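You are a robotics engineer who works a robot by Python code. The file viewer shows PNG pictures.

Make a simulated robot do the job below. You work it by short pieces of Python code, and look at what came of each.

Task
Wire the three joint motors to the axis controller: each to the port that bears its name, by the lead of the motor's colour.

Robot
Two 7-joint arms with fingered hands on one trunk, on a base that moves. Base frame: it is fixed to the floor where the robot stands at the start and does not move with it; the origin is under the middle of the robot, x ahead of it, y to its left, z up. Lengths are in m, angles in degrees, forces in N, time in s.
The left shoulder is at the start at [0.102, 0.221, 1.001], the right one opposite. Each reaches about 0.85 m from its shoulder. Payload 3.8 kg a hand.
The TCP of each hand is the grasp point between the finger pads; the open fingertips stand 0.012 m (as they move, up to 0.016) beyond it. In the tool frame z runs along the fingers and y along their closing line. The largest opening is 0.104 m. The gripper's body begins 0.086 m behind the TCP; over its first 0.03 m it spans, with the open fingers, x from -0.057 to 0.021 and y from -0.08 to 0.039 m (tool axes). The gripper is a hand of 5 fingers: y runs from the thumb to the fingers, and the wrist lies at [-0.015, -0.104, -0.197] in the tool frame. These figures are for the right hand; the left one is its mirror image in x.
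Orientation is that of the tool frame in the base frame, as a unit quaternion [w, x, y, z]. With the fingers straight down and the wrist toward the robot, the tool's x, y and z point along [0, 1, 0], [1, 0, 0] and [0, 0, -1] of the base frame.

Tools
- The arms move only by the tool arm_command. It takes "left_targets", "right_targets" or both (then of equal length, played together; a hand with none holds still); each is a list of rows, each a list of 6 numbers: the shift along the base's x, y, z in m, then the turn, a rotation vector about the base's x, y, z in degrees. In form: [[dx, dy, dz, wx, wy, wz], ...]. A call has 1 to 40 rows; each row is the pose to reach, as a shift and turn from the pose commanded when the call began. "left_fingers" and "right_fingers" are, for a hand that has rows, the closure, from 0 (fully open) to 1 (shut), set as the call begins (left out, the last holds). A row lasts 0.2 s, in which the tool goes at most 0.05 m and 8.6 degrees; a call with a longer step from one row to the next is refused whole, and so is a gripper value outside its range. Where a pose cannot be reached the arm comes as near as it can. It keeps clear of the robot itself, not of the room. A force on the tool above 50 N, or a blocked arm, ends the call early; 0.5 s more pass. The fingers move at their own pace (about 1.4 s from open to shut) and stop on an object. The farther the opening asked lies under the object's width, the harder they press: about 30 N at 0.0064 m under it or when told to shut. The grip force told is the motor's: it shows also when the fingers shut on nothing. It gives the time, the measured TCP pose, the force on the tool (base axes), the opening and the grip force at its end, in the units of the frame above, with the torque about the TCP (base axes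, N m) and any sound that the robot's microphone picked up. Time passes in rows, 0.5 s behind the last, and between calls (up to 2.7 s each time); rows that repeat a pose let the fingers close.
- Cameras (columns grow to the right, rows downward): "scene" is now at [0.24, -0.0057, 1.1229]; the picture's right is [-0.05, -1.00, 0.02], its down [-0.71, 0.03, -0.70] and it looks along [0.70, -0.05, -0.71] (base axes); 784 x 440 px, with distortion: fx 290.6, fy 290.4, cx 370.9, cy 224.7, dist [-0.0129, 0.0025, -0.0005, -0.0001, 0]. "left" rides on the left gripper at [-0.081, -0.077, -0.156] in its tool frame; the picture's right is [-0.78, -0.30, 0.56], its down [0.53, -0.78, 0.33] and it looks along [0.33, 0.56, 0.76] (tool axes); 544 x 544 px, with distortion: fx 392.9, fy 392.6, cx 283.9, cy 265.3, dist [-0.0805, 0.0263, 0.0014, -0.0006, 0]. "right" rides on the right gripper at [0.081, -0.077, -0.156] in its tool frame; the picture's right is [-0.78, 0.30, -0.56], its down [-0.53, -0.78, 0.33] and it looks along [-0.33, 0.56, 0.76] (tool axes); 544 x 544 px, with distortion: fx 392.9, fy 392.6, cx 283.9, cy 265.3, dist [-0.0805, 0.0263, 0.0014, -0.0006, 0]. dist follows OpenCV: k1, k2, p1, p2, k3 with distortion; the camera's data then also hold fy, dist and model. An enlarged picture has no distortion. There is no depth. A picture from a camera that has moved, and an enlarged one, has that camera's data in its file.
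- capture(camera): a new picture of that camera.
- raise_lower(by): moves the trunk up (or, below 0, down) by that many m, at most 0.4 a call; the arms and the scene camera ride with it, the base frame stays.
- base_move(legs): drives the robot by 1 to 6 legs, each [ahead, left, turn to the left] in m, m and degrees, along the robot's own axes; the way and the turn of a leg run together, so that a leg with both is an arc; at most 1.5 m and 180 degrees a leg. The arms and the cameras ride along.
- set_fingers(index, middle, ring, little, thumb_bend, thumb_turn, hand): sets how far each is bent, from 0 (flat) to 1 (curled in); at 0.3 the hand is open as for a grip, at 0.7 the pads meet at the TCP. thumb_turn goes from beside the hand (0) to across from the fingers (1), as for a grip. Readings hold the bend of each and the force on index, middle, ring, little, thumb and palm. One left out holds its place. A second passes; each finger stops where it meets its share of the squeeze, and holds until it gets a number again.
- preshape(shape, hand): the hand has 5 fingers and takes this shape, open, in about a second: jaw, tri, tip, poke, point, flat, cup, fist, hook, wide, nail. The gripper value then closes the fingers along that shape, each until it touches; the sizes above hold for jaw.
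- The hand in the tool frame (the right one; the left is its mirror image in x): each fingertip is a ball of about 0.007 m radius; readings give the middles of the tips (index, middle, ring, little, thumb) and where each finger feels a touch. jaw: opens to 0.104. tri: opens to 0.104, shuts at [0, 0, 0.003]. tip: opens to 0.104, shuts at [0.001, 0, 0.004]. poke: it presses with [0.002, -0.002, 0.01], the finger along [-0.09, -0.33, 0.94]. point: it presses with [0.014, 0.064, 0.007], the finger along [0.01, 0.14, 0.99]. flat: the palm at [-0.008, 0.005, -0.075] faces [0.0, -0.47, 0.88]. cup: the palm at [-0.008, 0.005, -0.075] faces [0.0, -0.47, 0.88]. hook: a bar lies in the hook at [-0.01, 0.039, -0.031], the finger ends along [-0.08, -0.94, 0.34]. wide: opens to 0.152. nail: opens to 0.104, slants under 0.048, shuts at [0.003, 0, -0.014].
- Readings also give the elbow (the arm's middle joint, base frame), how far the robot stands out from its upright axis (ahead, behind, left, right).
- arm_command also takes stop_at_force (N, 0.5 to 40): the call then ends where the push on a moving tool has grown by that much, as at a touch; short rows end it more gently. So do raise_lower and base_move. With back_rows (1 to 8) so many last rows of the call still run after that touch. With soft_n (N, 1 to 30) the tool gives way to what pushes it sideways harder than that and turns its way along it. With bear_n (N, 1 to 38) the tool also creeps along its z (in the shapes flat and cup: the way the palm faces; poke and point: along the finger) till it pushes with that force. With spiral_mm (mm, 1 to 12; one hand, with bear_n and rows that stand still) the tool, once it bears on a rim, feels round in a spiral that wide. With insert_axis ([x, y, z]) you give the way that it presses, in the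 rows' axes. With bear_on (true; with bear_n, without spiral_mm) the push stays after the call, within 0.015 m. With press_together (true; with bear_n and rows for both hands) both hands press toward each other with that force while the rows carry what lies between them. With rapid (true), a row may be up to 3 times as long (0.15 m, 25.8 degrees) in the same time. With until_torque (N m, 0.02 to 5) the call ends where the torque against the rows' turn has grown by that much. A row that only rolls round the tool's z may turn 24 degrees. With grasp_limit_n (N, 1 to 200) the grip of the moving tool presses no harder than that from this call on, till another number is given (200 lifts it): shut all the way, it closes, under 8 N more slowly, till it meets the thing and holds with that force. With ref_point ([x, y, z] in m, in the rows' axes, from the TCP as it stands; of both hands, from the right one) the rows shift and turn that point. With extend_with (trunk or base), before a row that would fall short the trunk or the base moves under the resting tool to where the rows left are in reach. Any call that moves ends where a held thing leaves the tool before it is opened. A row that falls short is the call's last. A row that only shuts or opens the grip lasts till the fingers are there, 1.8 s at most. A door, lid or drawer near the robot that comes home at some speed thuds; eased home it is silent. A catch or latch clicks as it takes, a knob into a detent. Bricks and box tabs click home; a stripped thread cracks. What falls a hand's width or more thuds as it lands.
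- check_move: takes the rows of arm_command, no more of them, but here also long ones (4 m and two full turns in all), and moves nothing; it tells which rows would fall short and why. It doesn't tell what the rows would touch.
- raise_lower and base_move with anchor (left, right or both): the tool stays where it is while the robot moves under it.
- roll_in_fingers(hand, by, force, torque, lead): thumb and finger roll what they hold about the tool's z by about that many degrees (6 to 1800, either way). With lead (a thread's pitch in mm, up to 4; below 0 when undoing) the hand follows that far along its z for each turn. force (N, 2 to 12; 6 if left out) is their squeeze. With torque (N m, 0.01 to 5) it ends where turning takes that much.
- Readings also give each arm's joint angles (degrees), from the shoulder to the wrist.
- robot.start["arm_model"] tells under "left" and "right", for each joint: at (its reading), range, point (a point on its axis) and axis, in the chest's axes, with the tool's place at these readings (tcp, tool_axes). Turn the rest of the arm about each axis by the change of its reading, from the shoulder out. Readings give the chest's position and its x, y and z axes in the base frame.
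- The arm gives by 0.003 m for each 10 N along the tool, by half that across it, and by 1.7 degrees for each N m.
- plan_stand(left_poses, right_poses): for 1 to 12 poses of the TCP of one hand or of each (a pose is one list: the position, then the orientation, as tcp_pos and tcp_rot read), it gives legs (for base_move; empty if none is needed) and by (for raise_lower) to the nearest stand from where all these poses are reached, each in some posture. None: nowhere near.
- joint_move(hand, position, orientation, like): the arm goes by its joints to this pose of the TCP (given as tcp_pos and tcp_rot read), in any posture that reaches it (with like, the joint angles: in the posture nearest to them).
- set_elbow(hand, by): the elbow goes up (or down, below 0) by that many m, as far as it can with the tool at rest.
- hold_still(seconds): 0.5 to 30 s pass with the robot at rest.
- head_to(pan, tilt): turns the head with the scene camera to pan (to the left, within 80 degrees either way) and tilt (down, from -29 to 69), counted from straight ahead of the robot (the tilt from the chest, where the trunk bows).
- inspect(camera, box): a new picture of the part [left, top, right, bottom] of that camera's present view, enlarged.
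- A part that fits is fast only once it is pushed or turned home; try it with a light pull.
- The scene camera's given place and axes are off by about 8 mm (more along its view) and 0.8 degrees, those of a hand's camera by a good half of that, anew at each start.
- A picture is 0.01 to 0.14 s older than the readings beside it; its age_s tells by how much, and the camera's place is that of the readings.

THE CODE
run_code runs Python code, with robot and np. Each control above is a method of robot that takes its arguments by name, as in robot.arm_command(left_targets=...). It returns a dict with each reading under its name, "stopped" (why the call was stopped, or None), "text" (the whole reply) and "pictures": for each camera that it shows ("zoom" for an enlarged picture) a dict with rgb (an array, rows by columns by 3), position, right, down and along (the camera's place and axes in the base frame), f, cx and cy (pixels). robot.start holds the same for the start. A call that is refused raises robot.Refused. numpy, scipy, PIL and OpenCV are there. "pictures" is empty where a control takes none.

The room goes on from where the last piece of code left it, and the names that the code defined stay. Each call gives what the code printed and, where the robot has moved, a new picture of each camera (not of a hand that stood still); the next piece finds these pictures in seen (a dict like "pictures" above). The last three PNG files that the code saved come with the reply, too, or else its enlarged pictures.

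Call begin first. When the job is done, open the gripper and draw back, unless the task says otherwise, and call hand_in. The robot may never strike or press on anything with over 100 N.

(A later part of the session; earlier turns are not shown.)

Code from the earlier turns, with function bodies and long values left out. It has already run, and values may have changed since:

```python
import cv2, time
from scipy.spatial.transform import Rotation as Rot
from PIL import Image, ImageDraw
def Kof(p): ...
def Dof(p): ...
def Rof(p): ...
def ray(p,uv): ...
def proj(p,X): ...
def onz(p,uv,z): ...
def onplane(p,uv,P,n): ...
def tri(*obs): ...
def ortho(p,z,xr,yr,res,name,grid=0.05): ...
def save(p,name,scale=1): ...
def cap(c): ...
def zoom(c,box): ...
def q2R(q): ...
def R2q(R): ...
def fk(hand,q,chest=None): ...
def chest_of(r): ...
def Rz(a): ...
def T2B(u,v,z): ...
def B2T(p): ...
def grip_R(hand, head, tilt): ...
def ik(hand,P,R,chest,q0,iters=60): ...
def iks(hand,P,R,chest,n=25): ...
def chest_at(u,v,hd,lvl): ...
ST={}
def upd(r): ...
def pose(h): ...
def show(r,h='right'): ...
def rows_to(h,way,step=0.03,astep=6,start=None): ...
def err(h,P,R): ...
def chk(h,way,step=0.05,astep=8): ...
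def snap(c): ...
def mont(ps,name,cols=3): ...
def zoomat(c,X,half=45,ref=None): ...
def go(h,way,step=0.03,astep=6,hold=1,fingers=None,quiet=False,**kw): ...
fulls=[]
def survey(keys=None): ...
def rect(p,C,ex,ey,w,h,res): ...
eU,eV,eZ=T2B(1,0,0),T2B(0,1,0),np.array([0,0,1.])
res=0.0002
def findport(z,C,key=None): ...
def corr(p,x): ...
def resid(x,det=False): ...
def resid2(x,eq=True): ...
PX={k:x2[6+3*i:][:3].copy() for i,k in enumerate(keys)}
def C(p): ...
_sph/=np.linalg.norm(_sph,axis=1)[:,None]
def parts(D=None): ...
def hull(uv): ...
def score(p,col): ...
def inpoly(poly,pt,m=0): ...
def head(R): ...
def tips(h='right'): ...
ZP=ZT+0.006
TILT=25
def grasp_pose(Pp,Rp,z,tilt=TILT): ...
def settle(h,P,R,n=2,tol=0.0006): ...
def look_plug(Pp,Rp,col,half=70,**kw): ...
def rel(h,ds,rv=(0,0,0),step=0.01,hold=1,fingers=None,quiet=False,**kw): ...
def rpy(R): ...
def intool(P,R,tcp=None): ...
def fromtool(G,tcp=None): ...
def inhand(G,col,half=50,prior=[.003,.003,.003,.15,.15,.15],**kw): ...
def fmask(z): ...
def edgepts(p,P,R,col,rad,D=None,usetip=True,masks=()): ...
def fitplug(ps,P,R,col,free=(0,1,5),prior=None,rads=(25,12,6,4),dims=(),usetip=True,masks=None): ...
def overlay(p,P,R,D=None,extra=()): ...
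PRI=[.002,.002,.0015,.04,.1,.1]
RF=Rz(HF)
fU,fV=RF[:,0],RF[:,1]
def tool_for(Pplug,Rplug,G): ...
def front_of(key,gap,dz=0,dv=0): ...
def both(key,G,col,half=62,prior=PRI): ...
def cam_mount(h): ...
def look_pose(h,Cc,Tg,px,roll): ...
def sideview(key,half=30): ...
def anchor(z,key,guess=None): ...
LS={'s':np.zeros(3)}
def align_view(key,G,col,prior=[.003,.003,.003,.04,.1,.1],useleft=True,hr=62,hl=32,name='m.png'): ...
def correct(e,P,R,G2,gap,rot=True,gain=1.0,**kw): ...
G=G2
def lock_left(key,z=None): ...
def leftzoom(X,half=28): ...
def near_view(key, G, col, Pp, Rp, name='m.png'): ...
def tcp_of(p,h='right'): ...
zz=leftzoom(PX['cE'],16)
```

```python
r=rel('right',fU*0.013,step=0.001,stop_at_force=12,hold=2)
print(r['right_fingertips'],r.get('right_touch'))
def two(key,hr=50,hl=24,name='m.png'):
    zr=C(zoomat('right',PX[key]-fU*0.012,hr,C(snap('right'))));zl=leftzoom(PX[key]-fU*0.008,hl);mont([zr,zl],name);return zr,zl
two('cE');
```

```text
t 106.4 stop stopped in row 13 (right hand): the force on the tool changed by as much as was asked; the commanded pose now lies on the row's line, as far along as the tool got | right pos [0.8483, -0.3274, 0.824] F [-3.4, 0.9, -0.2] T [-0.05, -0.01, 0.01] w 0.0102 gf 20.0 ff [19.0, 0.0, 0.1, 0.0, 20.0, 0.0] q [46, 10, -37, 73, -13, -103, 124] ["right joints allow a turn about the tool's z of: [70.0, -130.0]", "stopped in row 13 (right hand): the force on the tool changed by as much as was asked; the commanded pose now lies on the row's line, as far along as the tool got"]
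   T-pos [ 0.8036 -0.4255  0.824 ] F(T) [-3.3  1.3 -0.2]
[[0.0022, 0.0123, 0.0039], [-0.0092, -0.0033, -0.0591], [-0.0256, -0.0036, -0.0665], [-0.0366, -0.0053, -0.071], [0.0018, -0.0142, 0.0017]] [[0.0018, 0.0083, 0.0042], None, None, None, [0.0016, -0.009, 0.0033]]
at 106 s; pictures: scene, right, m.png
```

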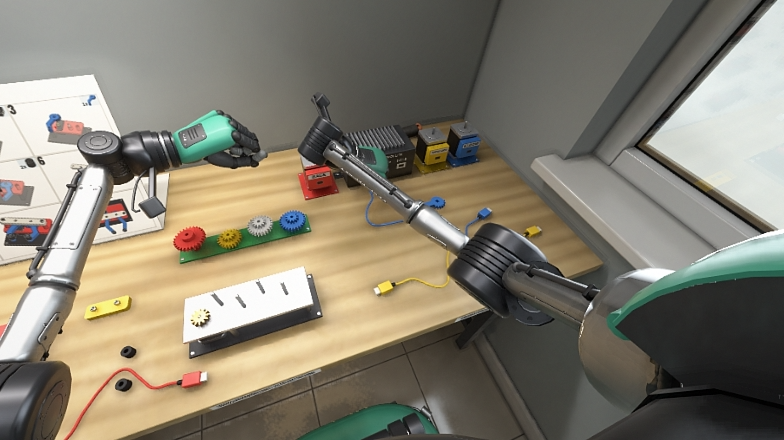

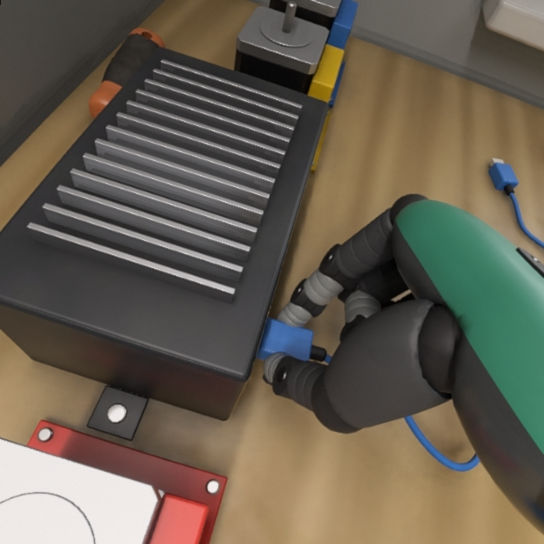

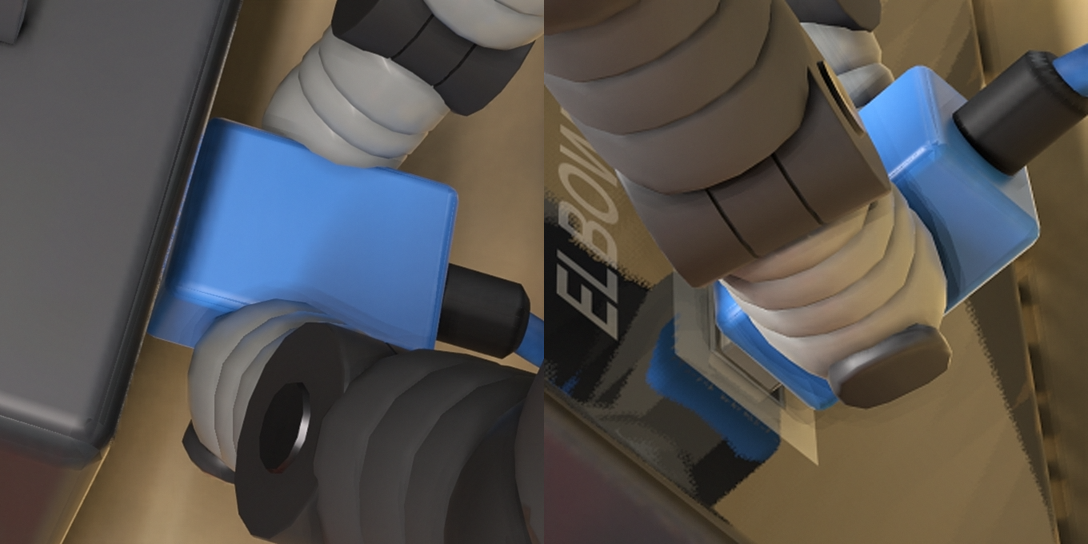

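```python
r=rel('right',fU*0.010,step=0.001,stop_at_force=16,hold=2,grasp_limit_n=30)
print(r['right_fingertips'],r.get('right_touch'))
two('cE');
```

```text
t 109.0 stop None | right pos [0.8533, -0.3262, 0.8255] F [-16.3, -0.1, 1.8] T [0.03, 0.02, -0.12] w 0.0097 gf 30.6 ff [28.1, 0.0, 0.0, 0.1, 29.6, 0.0] q [48, 9, -37, 70, -13, -102, 124] ["right joints allow a turn about the tool's z of: [70.0, -130.0]", 'heard: snap']
   T-pos [ 0.8087 -0.4249  0.8255] F(T) [-17.8   1.9   2.3]
[[0.0001, 0.0115, 0.0043], [-0.0092, -0.0033, -0.0591], [-0.0256, -0.0036, -0.0665], [-0.0366, -0.0053, -0.071], [-0.0022, -0.0132, 0.0016]] [[0.001, 0.0086, 0.004], None, None, None, [-0.0019, -0.0093, 0.0021]]
at 109 s; pictures: scene, right, m.png
```

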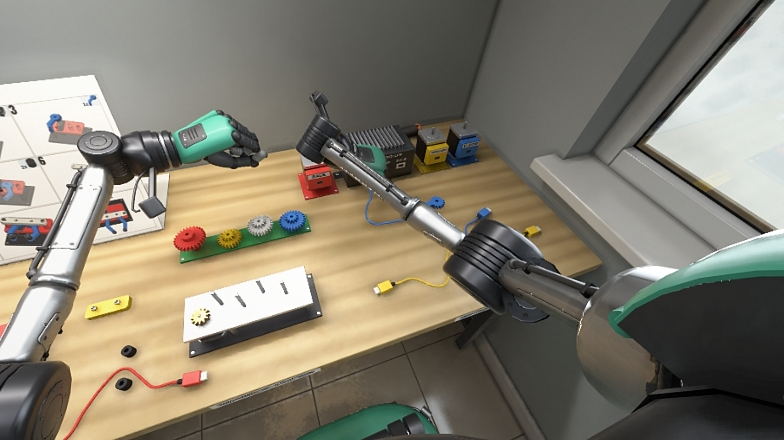

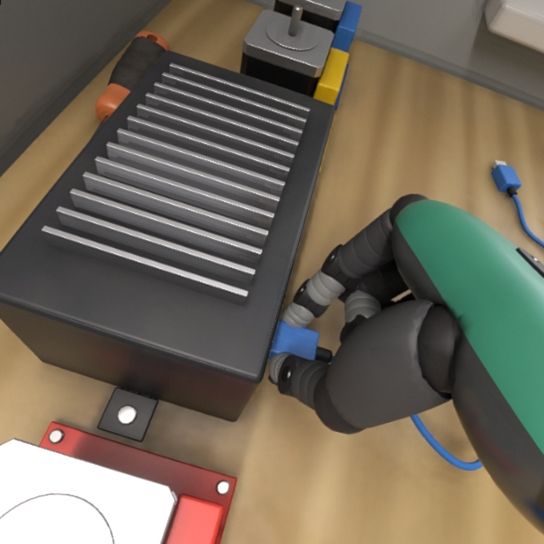

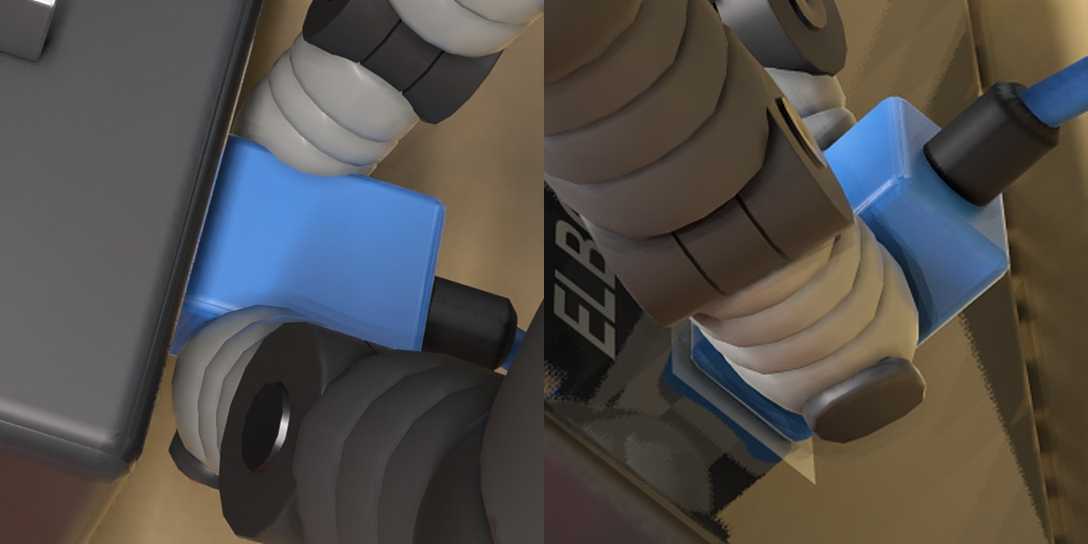

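```python
def Fu(r): return RF.T@np.array(r.get('right_mean force',r['right_force']))
def pulltest(target=2.5,maxn=12):
    tot=0
    r=rel('right',[0,0,0],hold=2,quiet=True);F=Fu(r)
    for i in range(maxn):
        if F[0]>target:break
        d=float(np.clip((target+0.7-F[0])*0.00018,0.0006,0.003));tot+=d
        r=rel('right',-fU*d,hold=3,quiet=True);F=Fu(r);print('back %.1f mm F'%(tot*1000),F.round(1),[l for l in r['text'].split('\n') if 'heard' in l])
    return F
pulltest()
two('cE');
```

```text
back 3.0 mm F [-10.7   0.5   2.7] []
back 5.5 mm F [-6.6  0.4  0.7] []
back 7.3 mm F [-3.3  0.1  0.8] []
back 8.4 mm F [-0.8  1.1  1. ] []
back 9.1 mm F [1.  0.7 0.6] []
back 9.7 mm F [ 1.9 -0.2  1.3] []
back 10.3 mm F [4.3 0.3 0.2] []
at 116 s; pictures: scene, right, m.png
```

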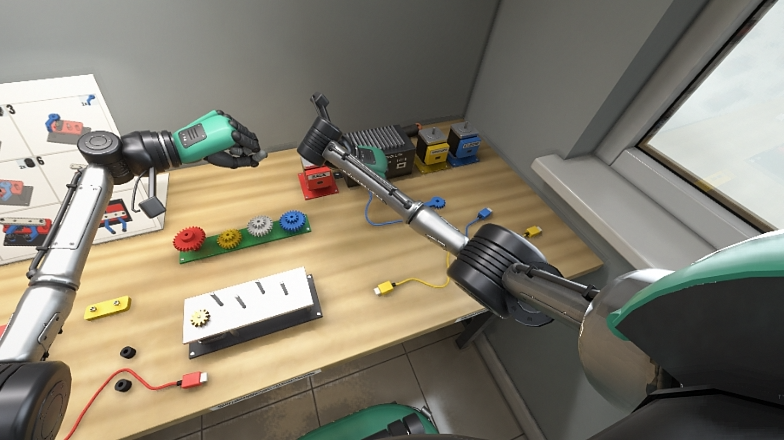

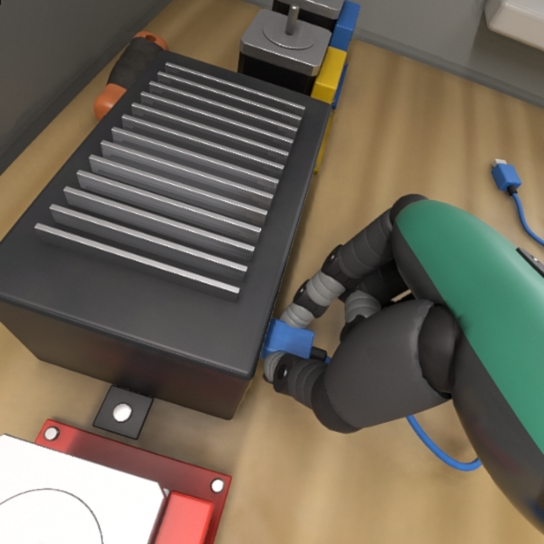

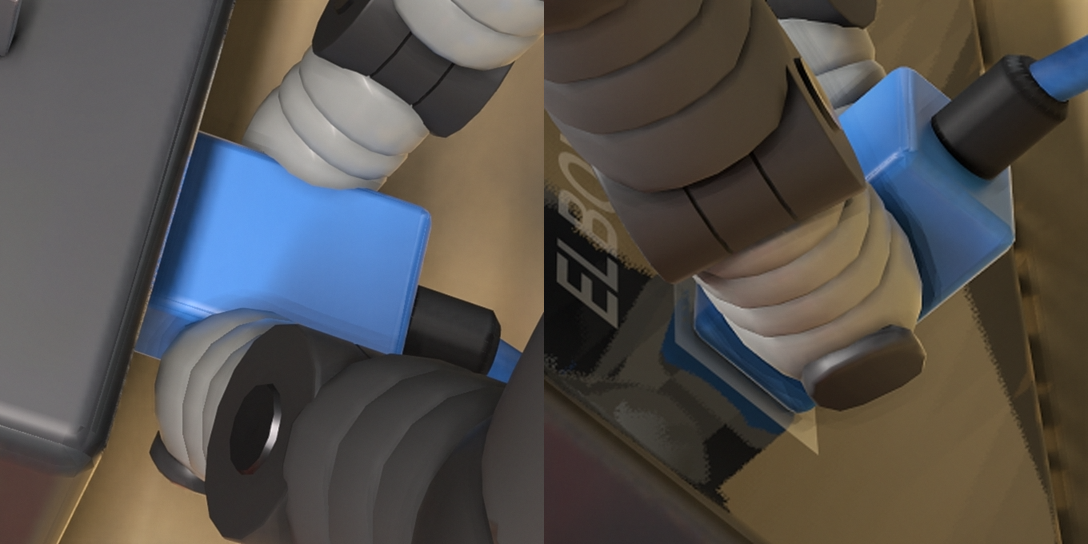

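```python
def release():
    r=rel('right',fU*0.005,step=0.002,hold=3,quiet=True);print(Fu(r).round(1))
    r=rel('right',-fU*0.003,hold=2,quiet=True);print(Fu(r).round(1))
    r=rel('right',[0,0,0],hold=3,fingers=0.70,quiet=True);print(Fu(r).round(1),r['right_grip_width'])
    rel('right',[-fU*0.004+[0,0,0.012],-fU*0.025+[0,0,0.05]],step=0.01,stop_at_force=5,hold=1)
release()
two('cE',50,20);
```

```text
[-4.6 -0.6  1. ]
[1.1 1.1 2. ]
[0.1 0.2 0.3] 0.0296
t 123.1 stop None | right pos [0.8254, -0.3298, 0.8753] F [-0.9, -0.6, 1.1] T [-0.01, 0.02, -0.02] w 0.0296 gf 0.1 ff [0.0, 0.0, 0.0, 0.1, 0.0, 0.1] q [45, 12, -35, 85, -14, -112, 120] ["right joints allow a turn about the tool's z of: [90.0, -140.0]"]
   T-pos [ 0.7805 -0.4252  0.8753] F(T) [-1.  -0.5  1.1]
at 123 s; pictures: scene, right, m.png
```

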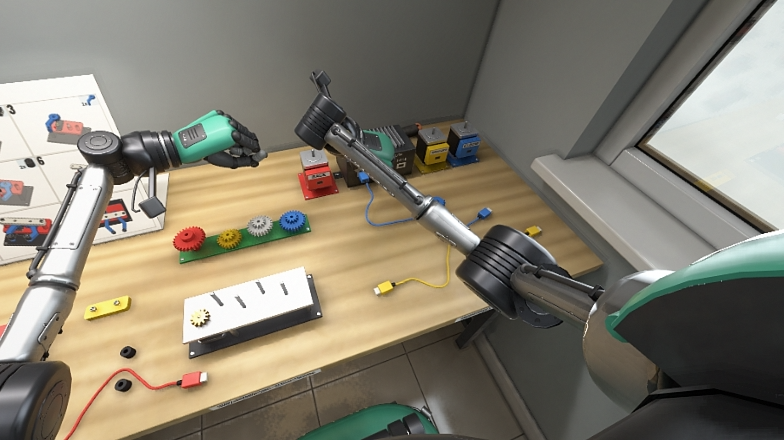

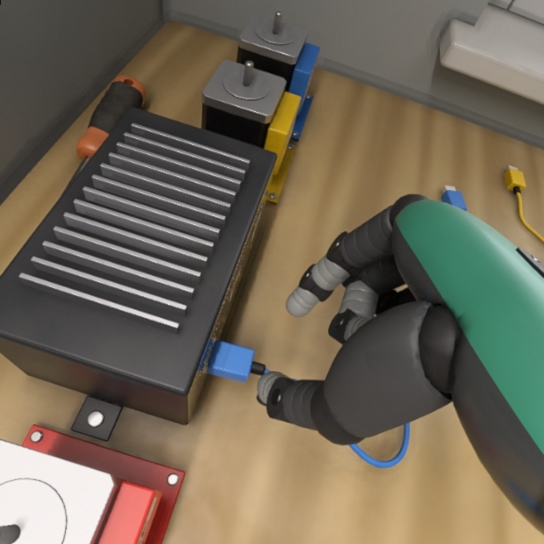

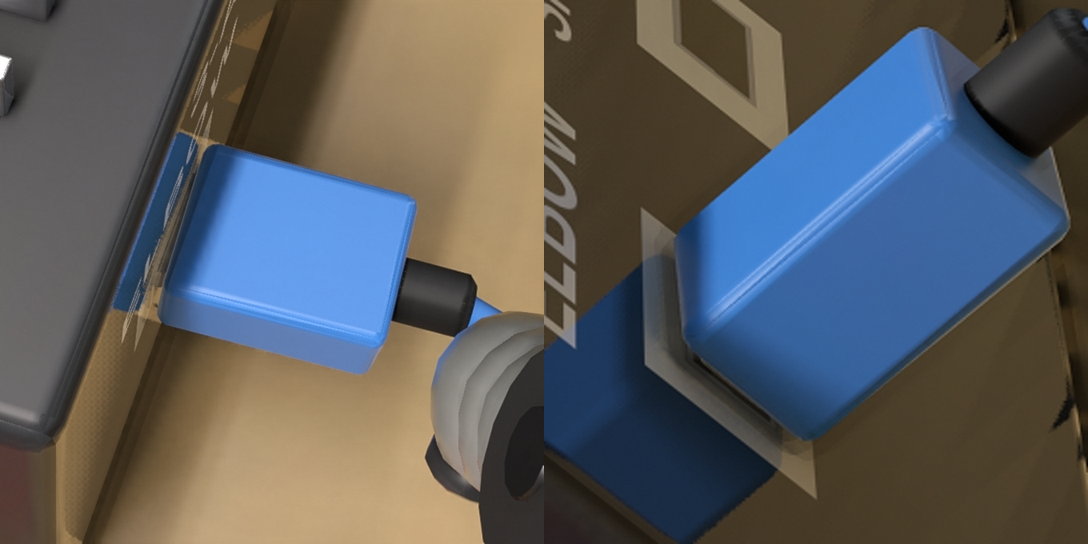

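```python
def seat(key,col):
    zl=leftzoom(PX[key]-fU*0.01,26)
    P,R,_,info=fitplug([zl],front_of(key,-0.008),RF,col,free=range(6),prior=[.002,.0005,.001,.05,.05,.05],rads=(19,12,6,4),usetip=False)
    print('seat',key,(RF.T@(P+R[:,0]*0.0125-PX[key])*1000).round(1),rpy(RF.T@R),info);return overlay(zl,P,R)
o=seat('cE','blue')
Pb=T2B(0.645,-0.671,ZP)
way=[(T2B(0.75,-0.50,0.88),grip_R('right',0,25)),(T2B(0.68,-0.62,0.87),grip_R('right',-30,25)),(T2B(0.645,-0.665,0.85),grip_R('right',-63,25))]
chk('right',way)
go('right',way,step=0.025,astep=5,hold=3)
p=snap('right');z=C(zoomat('right',Pb,70,C(p)));mont([o,z],'m.png')
```

```text
seat cE [-0.7  0.5 -0.5] [ 2.3  0.6 -2. ] (87, 0.93)
every row is in reach
right fingertips at the last pose, as now bent (base frame): [[0.7, -0.595, 0.846], [0.711, -0.557, 0.889], [0.705, -0.539, 0.89], [0.7, -0.527, 0.891], [0.741, -0.573, 0.847]]
t 127.2 stop None | right pos [0.7204, -0.5822, 0.849] F [-0.6, 0.8, 0.0] T [0.01, -0.03, 0.01] w 0.0295 gf 0.2 ff [0.0, 0.1, 0.0, 0.0, 0.0, 0.0] q [40, -5, 23, 80, -64, -116, 127] ["right joints allow a turn about the tool's z of: [70.0, -360.0]"]
   T-pos [ 0.6464 -0.6634  0.849 ] err(T) [-0.0014 -0.0016  0.001 ] [-0.15  0.03  0.09] elbow [ 0.41 -0.42  0.94]
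at 127 s; pictures: scene, right, m.png
```

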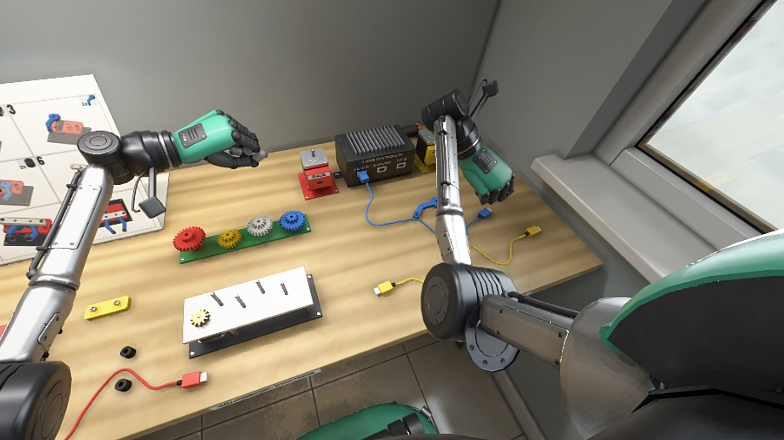

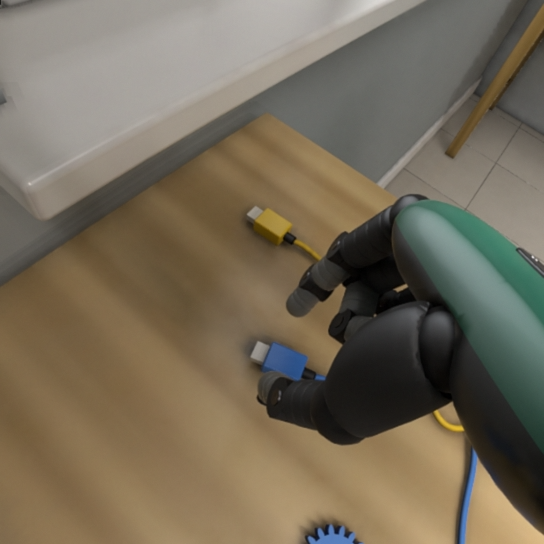

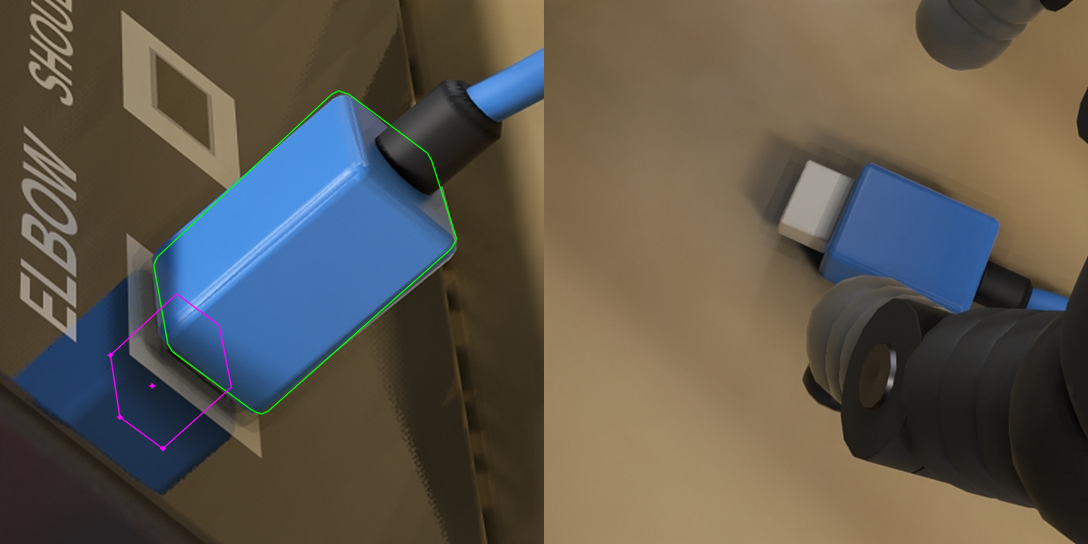

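```python
def zoomR(X,half):
    p=cap('right');z=zoomat('right',X,half,C(p));t=tcp_of(z);z=C(z);z['tcp']=t;return z
def look_plug(Pp,Rp,col,half=65,rads=(25,12,6,4)):
    z=zoomR(Pp,half)
    P1,R1,_,info=fitplug([z],Pp,Rp,col,masks=[fmask(z)],rads=rads);print('plug',B2T(P1),round(head(R1),1),info);return P1,R1,z
def hover(Pp,Rp,z,height,tilt=TILT):
    P,R=grasp_pose(Pp,Rp,height,tilt);Pt,Rt=z['tcp'];d=P-Pt;rv=np.degrees(Rot.from_matrix(R@Rt.T).as_rotvec())
    print('move',(B2T(d)*1000).round(1),rv.round(1))
    return rel('right',d,rv=rv,step=0.01,hold=2)
Pp,Rp,z=look_plug(onz(z,(907-544,240),ZP),Rz(-66),'blue');o1=overlay(z,Pp,Rp)
chk('right',[grasp_pose(Pp,Rp,0.792)])
hover(Pp,Rp,z,0.808)
Pp,Rp,z=look_plug(Pp,Rp,'blue');mont([o1,overlay(z,Pp,Rp)],'m.png')
print(intool(Pp,Rp,z['tcp'])[0])
```

```text
plug [ 0.6325 -0.6615  0.787 ] -67.2 (94, 0.47)
every row is in reach
right fingertips at the last pose, as now bent (base frame): [[0.684, -0.591, 0.789], [0.698, -0.554, 0.832], [0.693, -0.535, 0.833], [0.689, -0.523, 0.834], [0.727, -0.572, 0.79]]
move [-13.2   3.7 -42.1] [-0.3  0.1 -4.2]
t 129.0 stop None | right pos [0.7078, -0.5796, 0.8082] F [0.5, -0.3, -0.9] T [0.01, -0.01, -0.02] w 0.0295 gf 0.0 ff [0.0, 0.0, 0.1, 0.1, 0.0, 0.1] q [37, -5, 23, 77, -60, -115, 135] ["right joints allow a turn about the tool's z of: [60.0, -360.0]"]
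   T-pos [ 0.6342 -0.6593  0.8082] F(T) [-0.1  0.2 -0.1]
plug [ 0.6339 -0.6627  0.787 ] -67.5 (121, 0.43)
[-0.0056 -0.0005  0.0202]
at 129 s; pictures: scene, right, m.png
```

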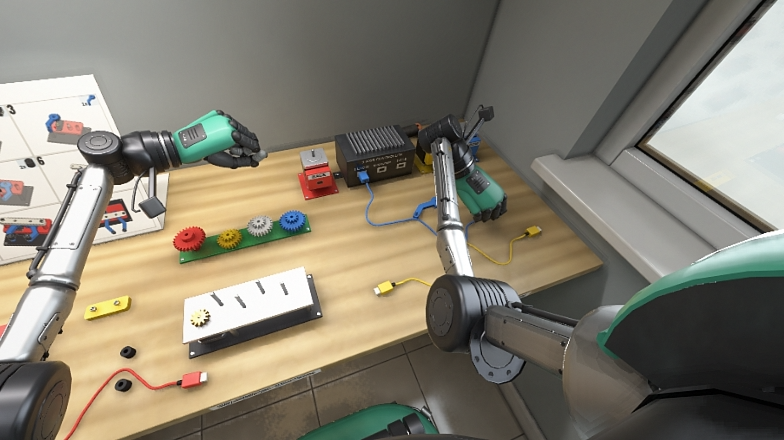

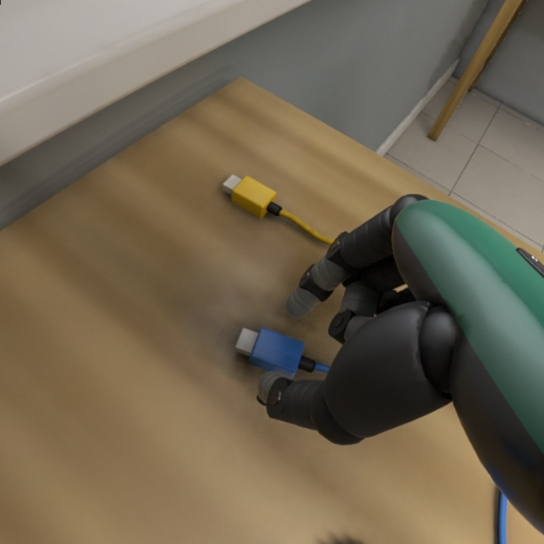

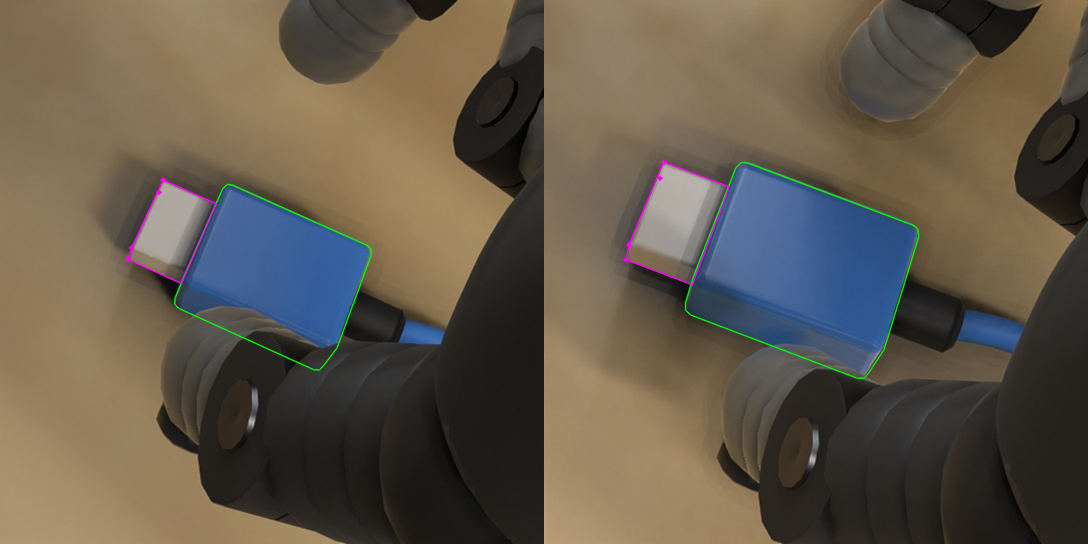

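```python
def grasp_pose(Pp,Rp,z,tilt=TILT):
    R=grip_R('right',head(Rp),tilt);P=Pp-Rp[:,0]*(0.002+0.0037*np.sin(np.radians(tilt)));P[2]=z;return P,R
def inhand(G,col,half=50,prior=PRI):
    P,R=fromtool(G);z=zoomR(P+R[:,0]*0.004,half);P,R=fromtool(G,z['tcp'])
    P,R,_,info=fitplug([z],P,R,col,free=range(6),prior=prior,masks=[fmask(z)],rads=(25,14,8,5,4))
    G2=intool(P,R,z['tcp']);print('plug',B2T(P),'ypr',rpy(R),info,'in tool',(G2[0]*1000).round(1),rpy(grip_R('right',0,TILT)@G2[1]))
    return G2,overlay(z,P,R)
def take(Pp,Rp,z,col,lift=0.03,tilt=TILT):
    hover(Pp,Rp,z,0.799,tilt)
    r=rel('right',[0,0,-0.013],step=0.001,stop_at_force=1.5,quiet=True);print(r.get('right_touch'))
    r=rel('right',[0,0,0.0003],hold=6,fingers=1.0,grasp_limit_n=20);print(r.get('right_touch'))
    r=rel('right',[0,0,lift],step=0.008,hold=3)
    return inhand((np.array([0.0005,-0.0007,0.0075]),grip_R('right',0,tilt).T),col)
G,o=take(Pp,Rp,z,'blue');mont([o],'m.png')
```

```text
move [ 0.5  0.3 -8.7] [ 0.1 -0.  -0.6]
t 129.7 stop None | right pos [0.7078, -0.5791, 0.7983] F [0.2, 0.1, -1.0] T [-0.01, 0.0, -0.05] w 0.0295 gf 0.1 ff [0.0, 0.0, 0.0, 0.0, 0.0, 0.1] q [37, -4, 22, 75, -58, -115, 138] ["right joints allow a turn about the tool's z of: [50.0, -360.0]"]
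   T-pos [ 0.6343 -0.6588  0.7983] F(T) [0.1 0.  0.3]
t 131.7 stop stopped in row 7 (right hand): the force on the tool changed by as much as was asked; the commanded pose now lies on the row's line, as far along as the tool got | right pos [0.7083, -0.5794, 0.794] F [0.8, -0.3, 2.1] T [0.03, -0.05, -0.02] w 0.0295 gf 0.1 ff [0.1, 0.1, 0.0, 0.0, 1.4, 0.1] q [36, -3, 22, 74, -57, -115, 139] ["right joints allow a turn about the tool's z of: [50.0, -360.0]", "stopped in row 7 (right hand): the force on the tool changed by as much as was asked; the commanded pose now lies on the row's line, as far along as the tool got"]
   T-pos [ 0.6347 -0.6592  0.794 ] F(T) [ 0.8 -0.4  2.1]
[None, None, None, None, [-0.0065, -0.0258, 0.0115]]
t 134.2 stop None | right pos [0.7069, -0.5812, 0.7933] F [0.2, -0.7, -0.1] T [0.0, -0.04, -0.01] w 0.0097 gf 19.9 ff [20.3, 0.0, 0.1, 0.0, 20.4, 0.1] q [36, -3, 22, 74, -57, -115, 139] ["right joints allow a turn about the tool's z of: [50.0, -360.0]"]
   T-pos [ 0.6331 -0.6608  0.7933] F(T) [ 0.1 -0.1 -0.1]
[[0.0017, 0.0088, 0.0039], None, None, None, [0.0002, -0.0093, 0.0035]]
t 135.7 stop None | right pos [0.706, -0.5811, 0.8231] F [0.2, 0.3, -1.7] T [0.04, 0.01, -0.03] w 0.0098 gf 20.3 ff [19.8, 0.0, 0.0, 0.0, 19.8, 0.0] q [38, -6, 25, 78, -64, -116, 133] ["right joints allow a turn about the tool's z of: [60.0, -360.0]"]
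   T-pos [ 0.6322 -0.6606  0.8231] F(T) [-0.1  0.2  0.3]
plug [ 0.6337 -0.6649  0.8164] ypr [-69.    3.6   0.6] (73, 0.5) in tool [ 1.8 -0.4  6.8] [-1.2  3.7  0.6]
at 136 s; pictures: scene, right, m.png
```

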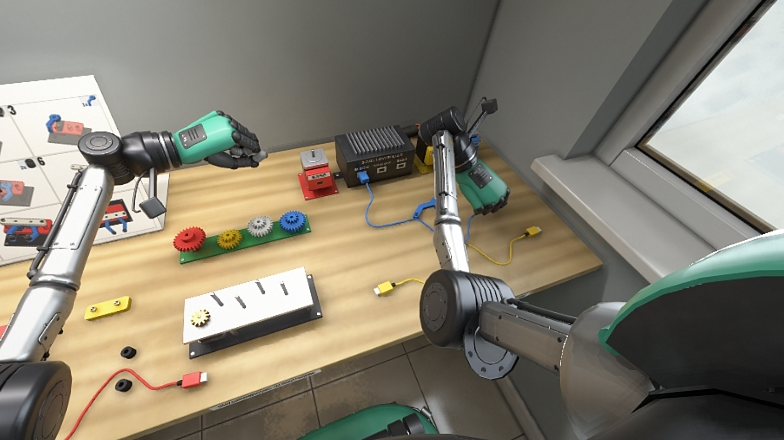

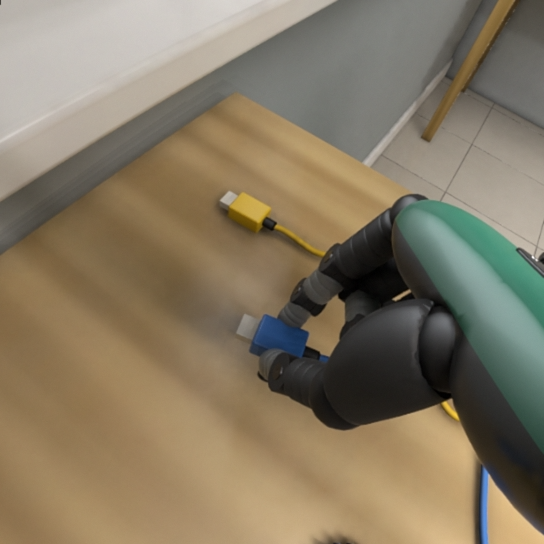

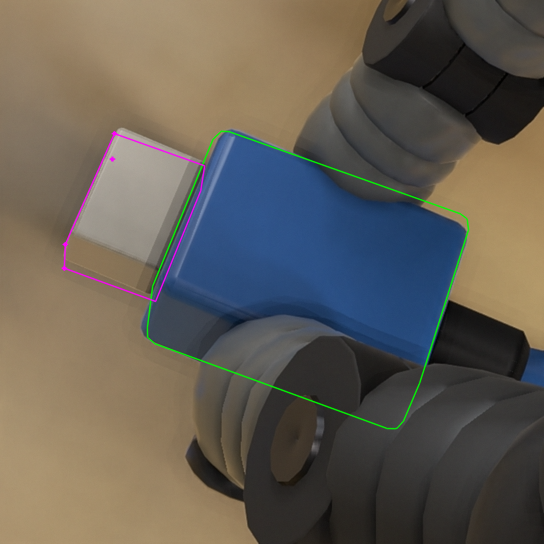

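```python
def fmask(z):
    Pt,Rt=z['tcp'];f=np.array(ST['right_fingertips']);o=[]
    th=np.r_[f[4]+_sph*0.0095,f[4]+[0.001,-0.008,-0.016]+_sph*0.012,f[4]+[0.002,-0.018,-0.04]+_sph*0.014]
    o.append(hull(proj(z,th@Rt.T+Pt)))
    o.append(hull(proj(z,(f[0]+[-0.001,0,-0.002]+_sph*0.0062)@Rt.T+Pt)));return o
def fitbest(ps,P,R,col,prior,starts=((0,0),(5,0),(-5,0),(0,6),(0,-6)),rads=(19,12,8,5,4)):
    best=None;M=[fmask(q) for q in ps]
    for y,pt in starts:
        P1,R1,_,info=fitplug(ps,P,R@Rot.from_euler('ZY',[y,pt],degrees=True).as_matrix(),col,free=range(6),prior=prior,masks=M,rads=rads)
        sc=info[0]/(0.5+info[1])
        if best is None or sc>best[0]:best=(sc,P1,R1,info)
    return best[1:]
def inhand(G,col,half=50,prior=PRI):
    P,R=fromtool(G);z=zoomR(P+R[:,0]*0.004,half);P,R=fromtool(G,z['tcp'])
    P,R,info=fitbest([z],P,R,col,prior)
    G2=intool(P,R,z['tcp']);print('plug',B2T(P),'ypr',rpy(R),info,'in tool',(G2[0]*1000).round(1),rpy(grip_R('right',0,TILT)@G2[1]))
    return G2,overlay(z,P,R)
G,o=inhand(G,'blue');mont([o],'m.png')
```

```text
plug [ 0.6336 -0.6651  0.8152] ypr [-69.5  -2.5   3.5] (160, 0.44) in tool [ 1.4 -0.2  8. ] [-1.8 -2.4  3.5]
at 136 s; pictures: m.png
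```

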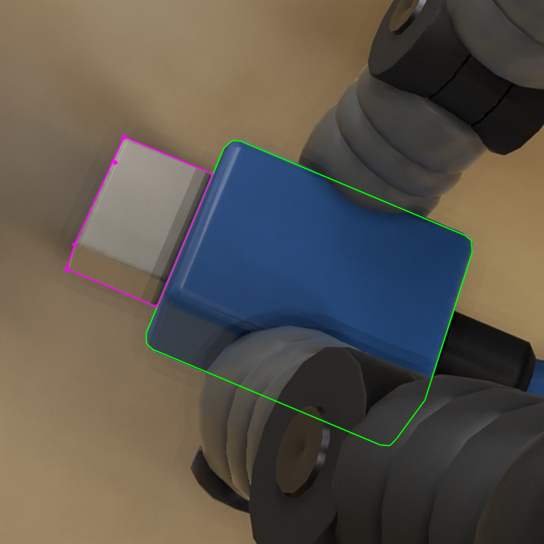

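```python
def portbox(X): return np.array([X+fV*a_+eZ*b_ for a_,b_ in((.0065,.0035),(-.0065,.0035),(-.0065,-.0035),(.0065,-.0035))])
def align_view(key,G,col,prior=[.003,.003,.003,.04,.1,.1],hr=62,hl=28,name='m.png',relock=False):
    P,R=fromtool(G);mid=(P+PX[key])/2
    zr=zoomR(mid,hr);tcp=zr['tcp'];P,R=fromtool(G,tcp);zr,sr,m1=anchor(zr,key);zr['tcp']=(tcp[0]+sr,tcp[1]);P=P+sr
    if relock: lock_left(key)
    zl=leftzoom(mid,hl);zl['tcp']=zr['tcp'];ps=[zr,zl]
    P,R,info=fitbest(ps,P,R,col,prior,starts=((0,0),(3,0),(-3,0)))
    T=P+R[:,0]*0.0215;e=RF.T@(T-PX[key]);G2=intool(P,R,zr['tcp'])
    print('ypr rel',rpy(RF.T@R),info,'tip-port (u,v,z) mm',(e*1000).round(1),'in tool',(G2[0]*1000).round(1),'shiftR',(RF.T@sr*1000).round(1),round(m1,2))
    mont([overlay(q,P,R,extra=[portbox(PX[key])]) for q in ps],name)
    return e,P,R,G2,ps
def lock_left(key,z=None,half=26):
    if z is None:
        p=cap('left');p['position']=p['position']+LS.get('s0',0);z=zoomat('left',PX[key],half,p);z['position']=z['position']+LS.get('s0',0)
    q,s_,m=anchor(z,key);print('left lock shift',(s_*1000).round(1),round(m,2))
    LS['cam']={k:np.array(q[k]) for k in('position','right','down','along')};return q
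LS['s0']=np.array([-0.005,-0.0023,-0.0007])
way=[(pose('right')[0]+[0,0,0.015],None),tool_for(T2B(0.68,-0.70,0.835),Rz(-35),G),tool_for(T2B(0.74,-0.726,0.83),Rz(0),G),tool_for(front_of('mB',0.016),RF,G)]
chk('right',way)
go('right',way,step=0.015,astep=5,hold=3)
e,P,R,G2,ps=align_view('mB',G,'blue',hl=20,relock=True)
```

```text
every row is in reach
right fingertips at the last pose, as now bent (base frame): [[0.861, -0.64, 0.824], [0.825, -0.628, 0.877], [0.807, -0.629, 0.876], [0.794, -0.63, 0.877], [0.858, -0.615, 0.823]]
t 140.7 stop None | right pos [0.8541, -0.6297, 0.8253] F [0.4, 0.2, -0.7] T [-0.01, -0.02, -0.02] w 0.0098 gf 20.0 ff [20.1, 0.1, 0.0, 0.0, 20.3, 0.1] q [31, 18, 10, 79, -22, -76, 82] ["right joints allow a turn about the tool's z of: [80.0, -80.0]"]
   T-pos [ 0.7735 -0.7264  0.8253] err(T) [ 0.0011  0.0005 -0.0001] [-0.14  0.06  0.41] elbow [ 0.37 -0.53  0.93]
left lock shift [ 1.4 -0.1  2.4] 0.9
ypr rel [2.3 1.2 0.7] (121, 0.26) tip-port (u,v,z) mm [-20.   -5.9   3. ] in tool [ 0.7 -0.1  7.9] shiftR [-2.3 -8.4  3.5] 0.56
at 141 s; pictures: scene, right, m.png
```

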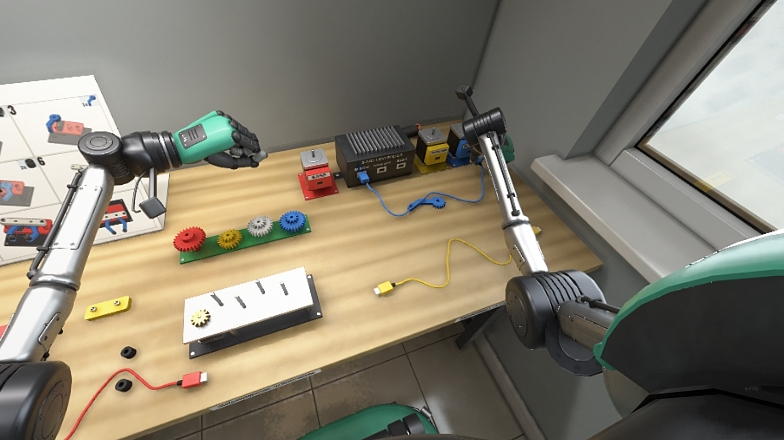

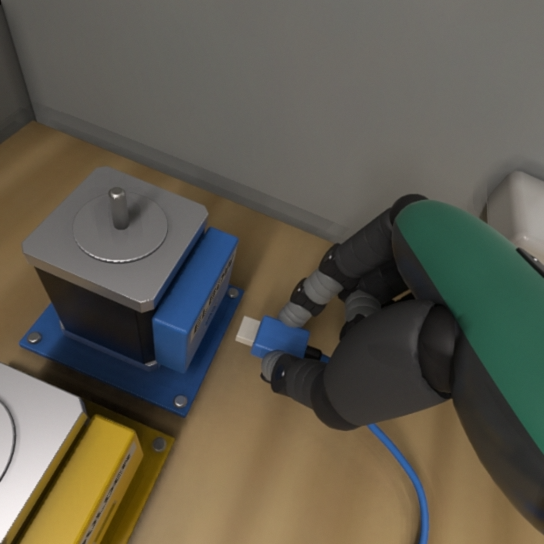

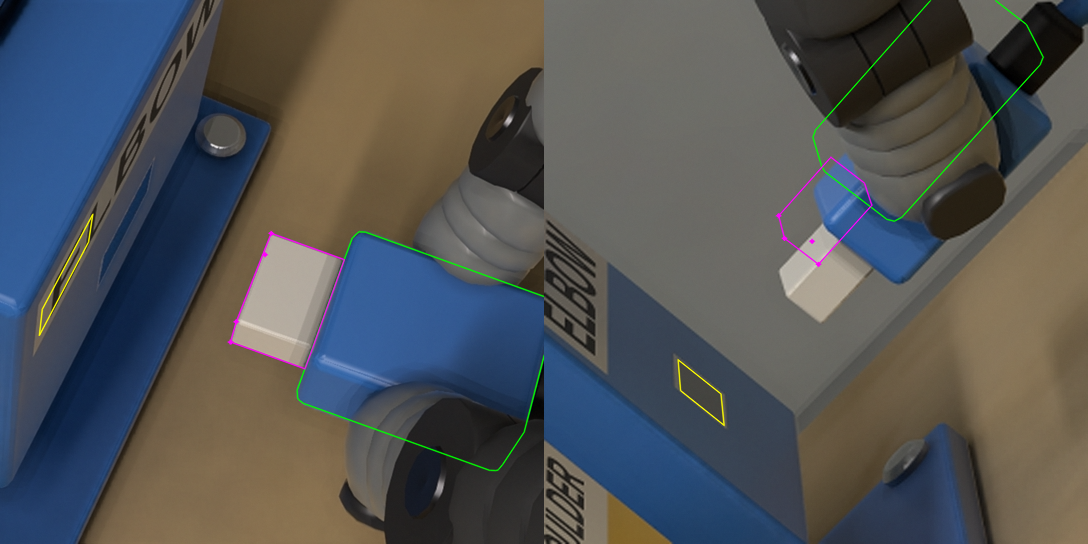

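```python
def orthoT(p,z,ur,vr,res):
    C0=T2B((ur[0]+ur[1])/2,(vr[0]+vr[1])/2,z);im=rect(p,C0,-eV,-eU,vr[1]-vr[0],ur[1]-ur[0],res)
    I=Image.fromarray(im);d=ImageDraw.Draw(I,'RGBA')
    for g in np.arange(np.ceil(ur[0]/.05)*.05,ur[1],.05):
        y=(ur[1]-g)/res;d.line([(0,y),(I.width,y)],fill=(0,0,0,70));d.text((2,y),'%.2f'%g,fill=(255,0,255,255))
    for g in np.arange(np.ceil(vr[0]/.05)*.05,vr[1],.05):
        x_=(vr[1]-g)/res;d.line([(x_,0),(x_,I.height)],fill=(0,0,0,70));d.text((x_,2),'%.2f'%g,fill=(255,0,255,255))
    return np.array(I)
zs=zoom('scene',[350,150,510,240])
mont([orthoT(C(fulls[3]),0.785,(0.55,0.85),(-0.8,-0.35),0.0006),orthoT(zs,0.785,(0.55,0.85),(-0.8,-0.35),0.0006),zs],'m.png',2)
```

```text
at 141 s; pictures: m.png
```

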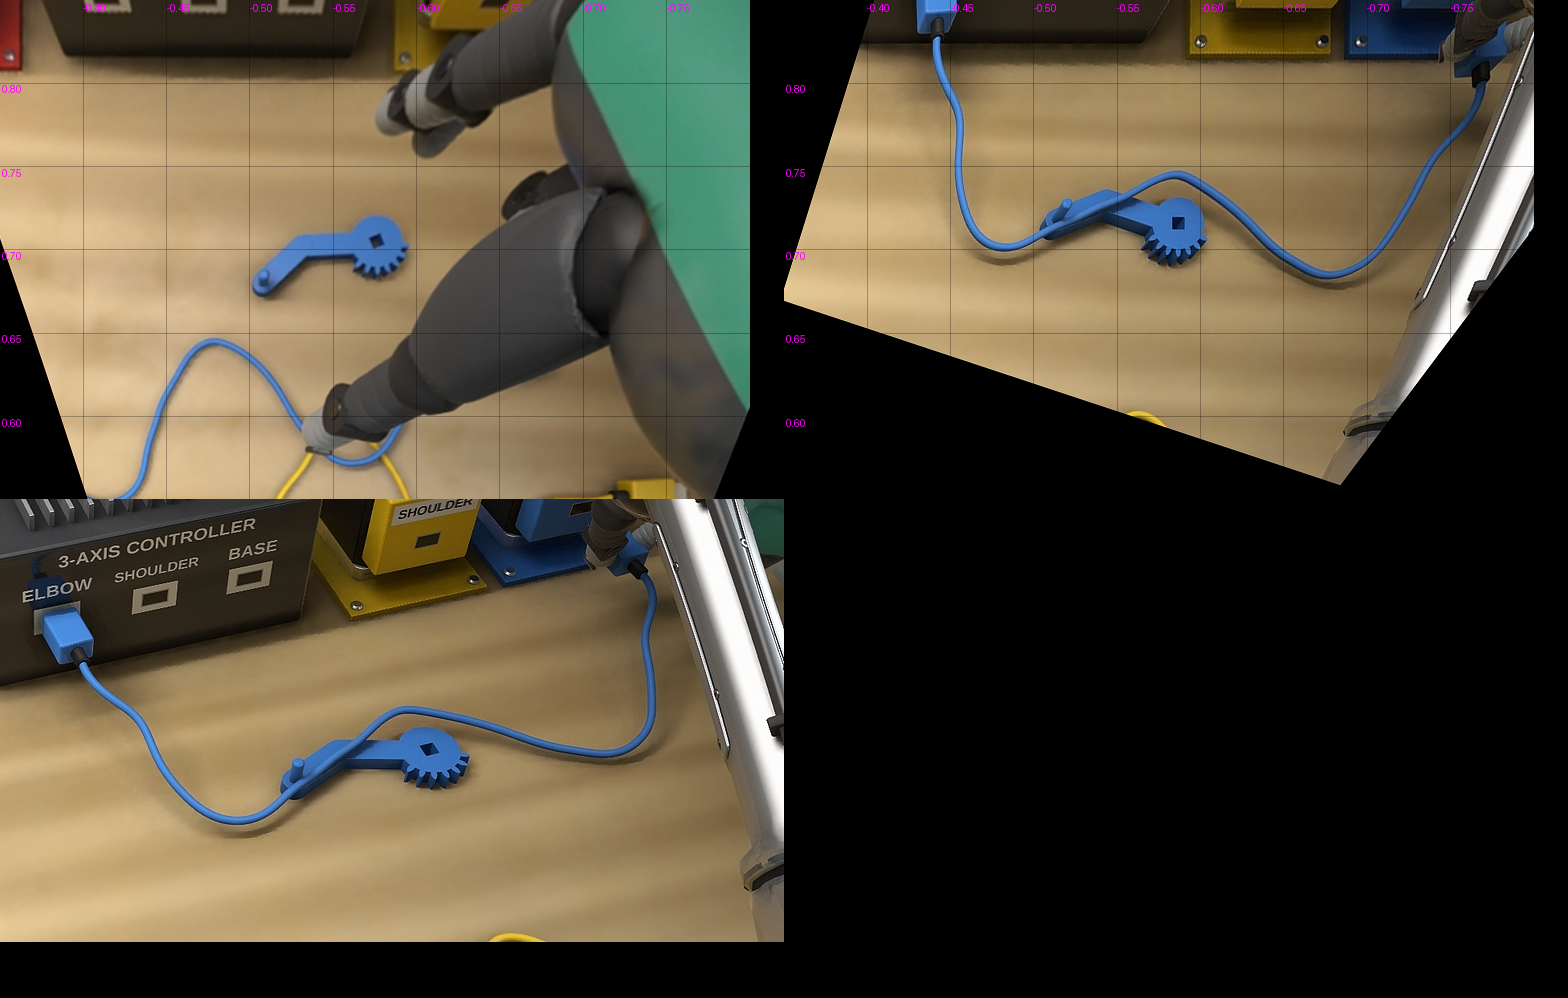

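```python
def findport(z,C0,key=None,rv=0.006,rz=0.008):
    key=key or z['key']
    im=rect(z,C0,-eV,-eZ,0.05,0.04,res);lab=cv2.cvtColor(im.astype('f4')/255,cv2.COLOR_RGB2Lab)
    w,h=(0.013,0.007) if key[0]=='c' else (0.0136,0.0076)
    m=10;T=np.ones((int(round(h/res))+2*m,int(round(w/res))+2*m),'f4');T[m:-m,m:-m]=0;T-=T.mean();T/=np.linalg.norm(T)
    num=0;var=0;one=np.ones_like(T)
    for k in range(3):
        g=np.ascontiguousarray(lab[...,k]);g=g-g.mean()
        num=num+cv2.matchTemplate(g,T,cv2.TM_CCORR)**2
        var=var+cv2.matchTemplate(g*g,one,cv2.TM_CCORR)-cv2.matchTemplate(g,one,cv2.TM_CCORR)**2/T.size
    c=np.sqrt(num/(var+T.size*1.0));yy,xx=np.mgrid[:c.shape[0],:c.shape[1]]
    c[(abs((xx+T.shape[1]/2)*res-0.025)>rv)|(abs((yy+T.shape[0]/2)*res-0.02)>rz)]=0
    _,mx,_,loc=cv2.minMaxLoc(c);cx,cy=loc[0]+T.shape[1]/2,loc[1]+T.shape[0]/2
    X=C0-eV*(cx*res-0.025)-eZ*(cy*res-0.02)
    return X,mx,im
e,P,R,G2,ps=align_view('mB',G,'blue',hl=20,relock=True)
```

```text
left lock shift [ 1.3 -0.2  2.5] 0.65
ypr rel [ 3.5 -1.8  0.6] (140, 0.46) tip-port (u,v,z) mm [-17.4   8.2  -1.5] in tool [ 0.9 -0.4  7.4] shiftR [ 0.3  4.9 -2.7] 0.34
at 141 s; pictures: m.png
```

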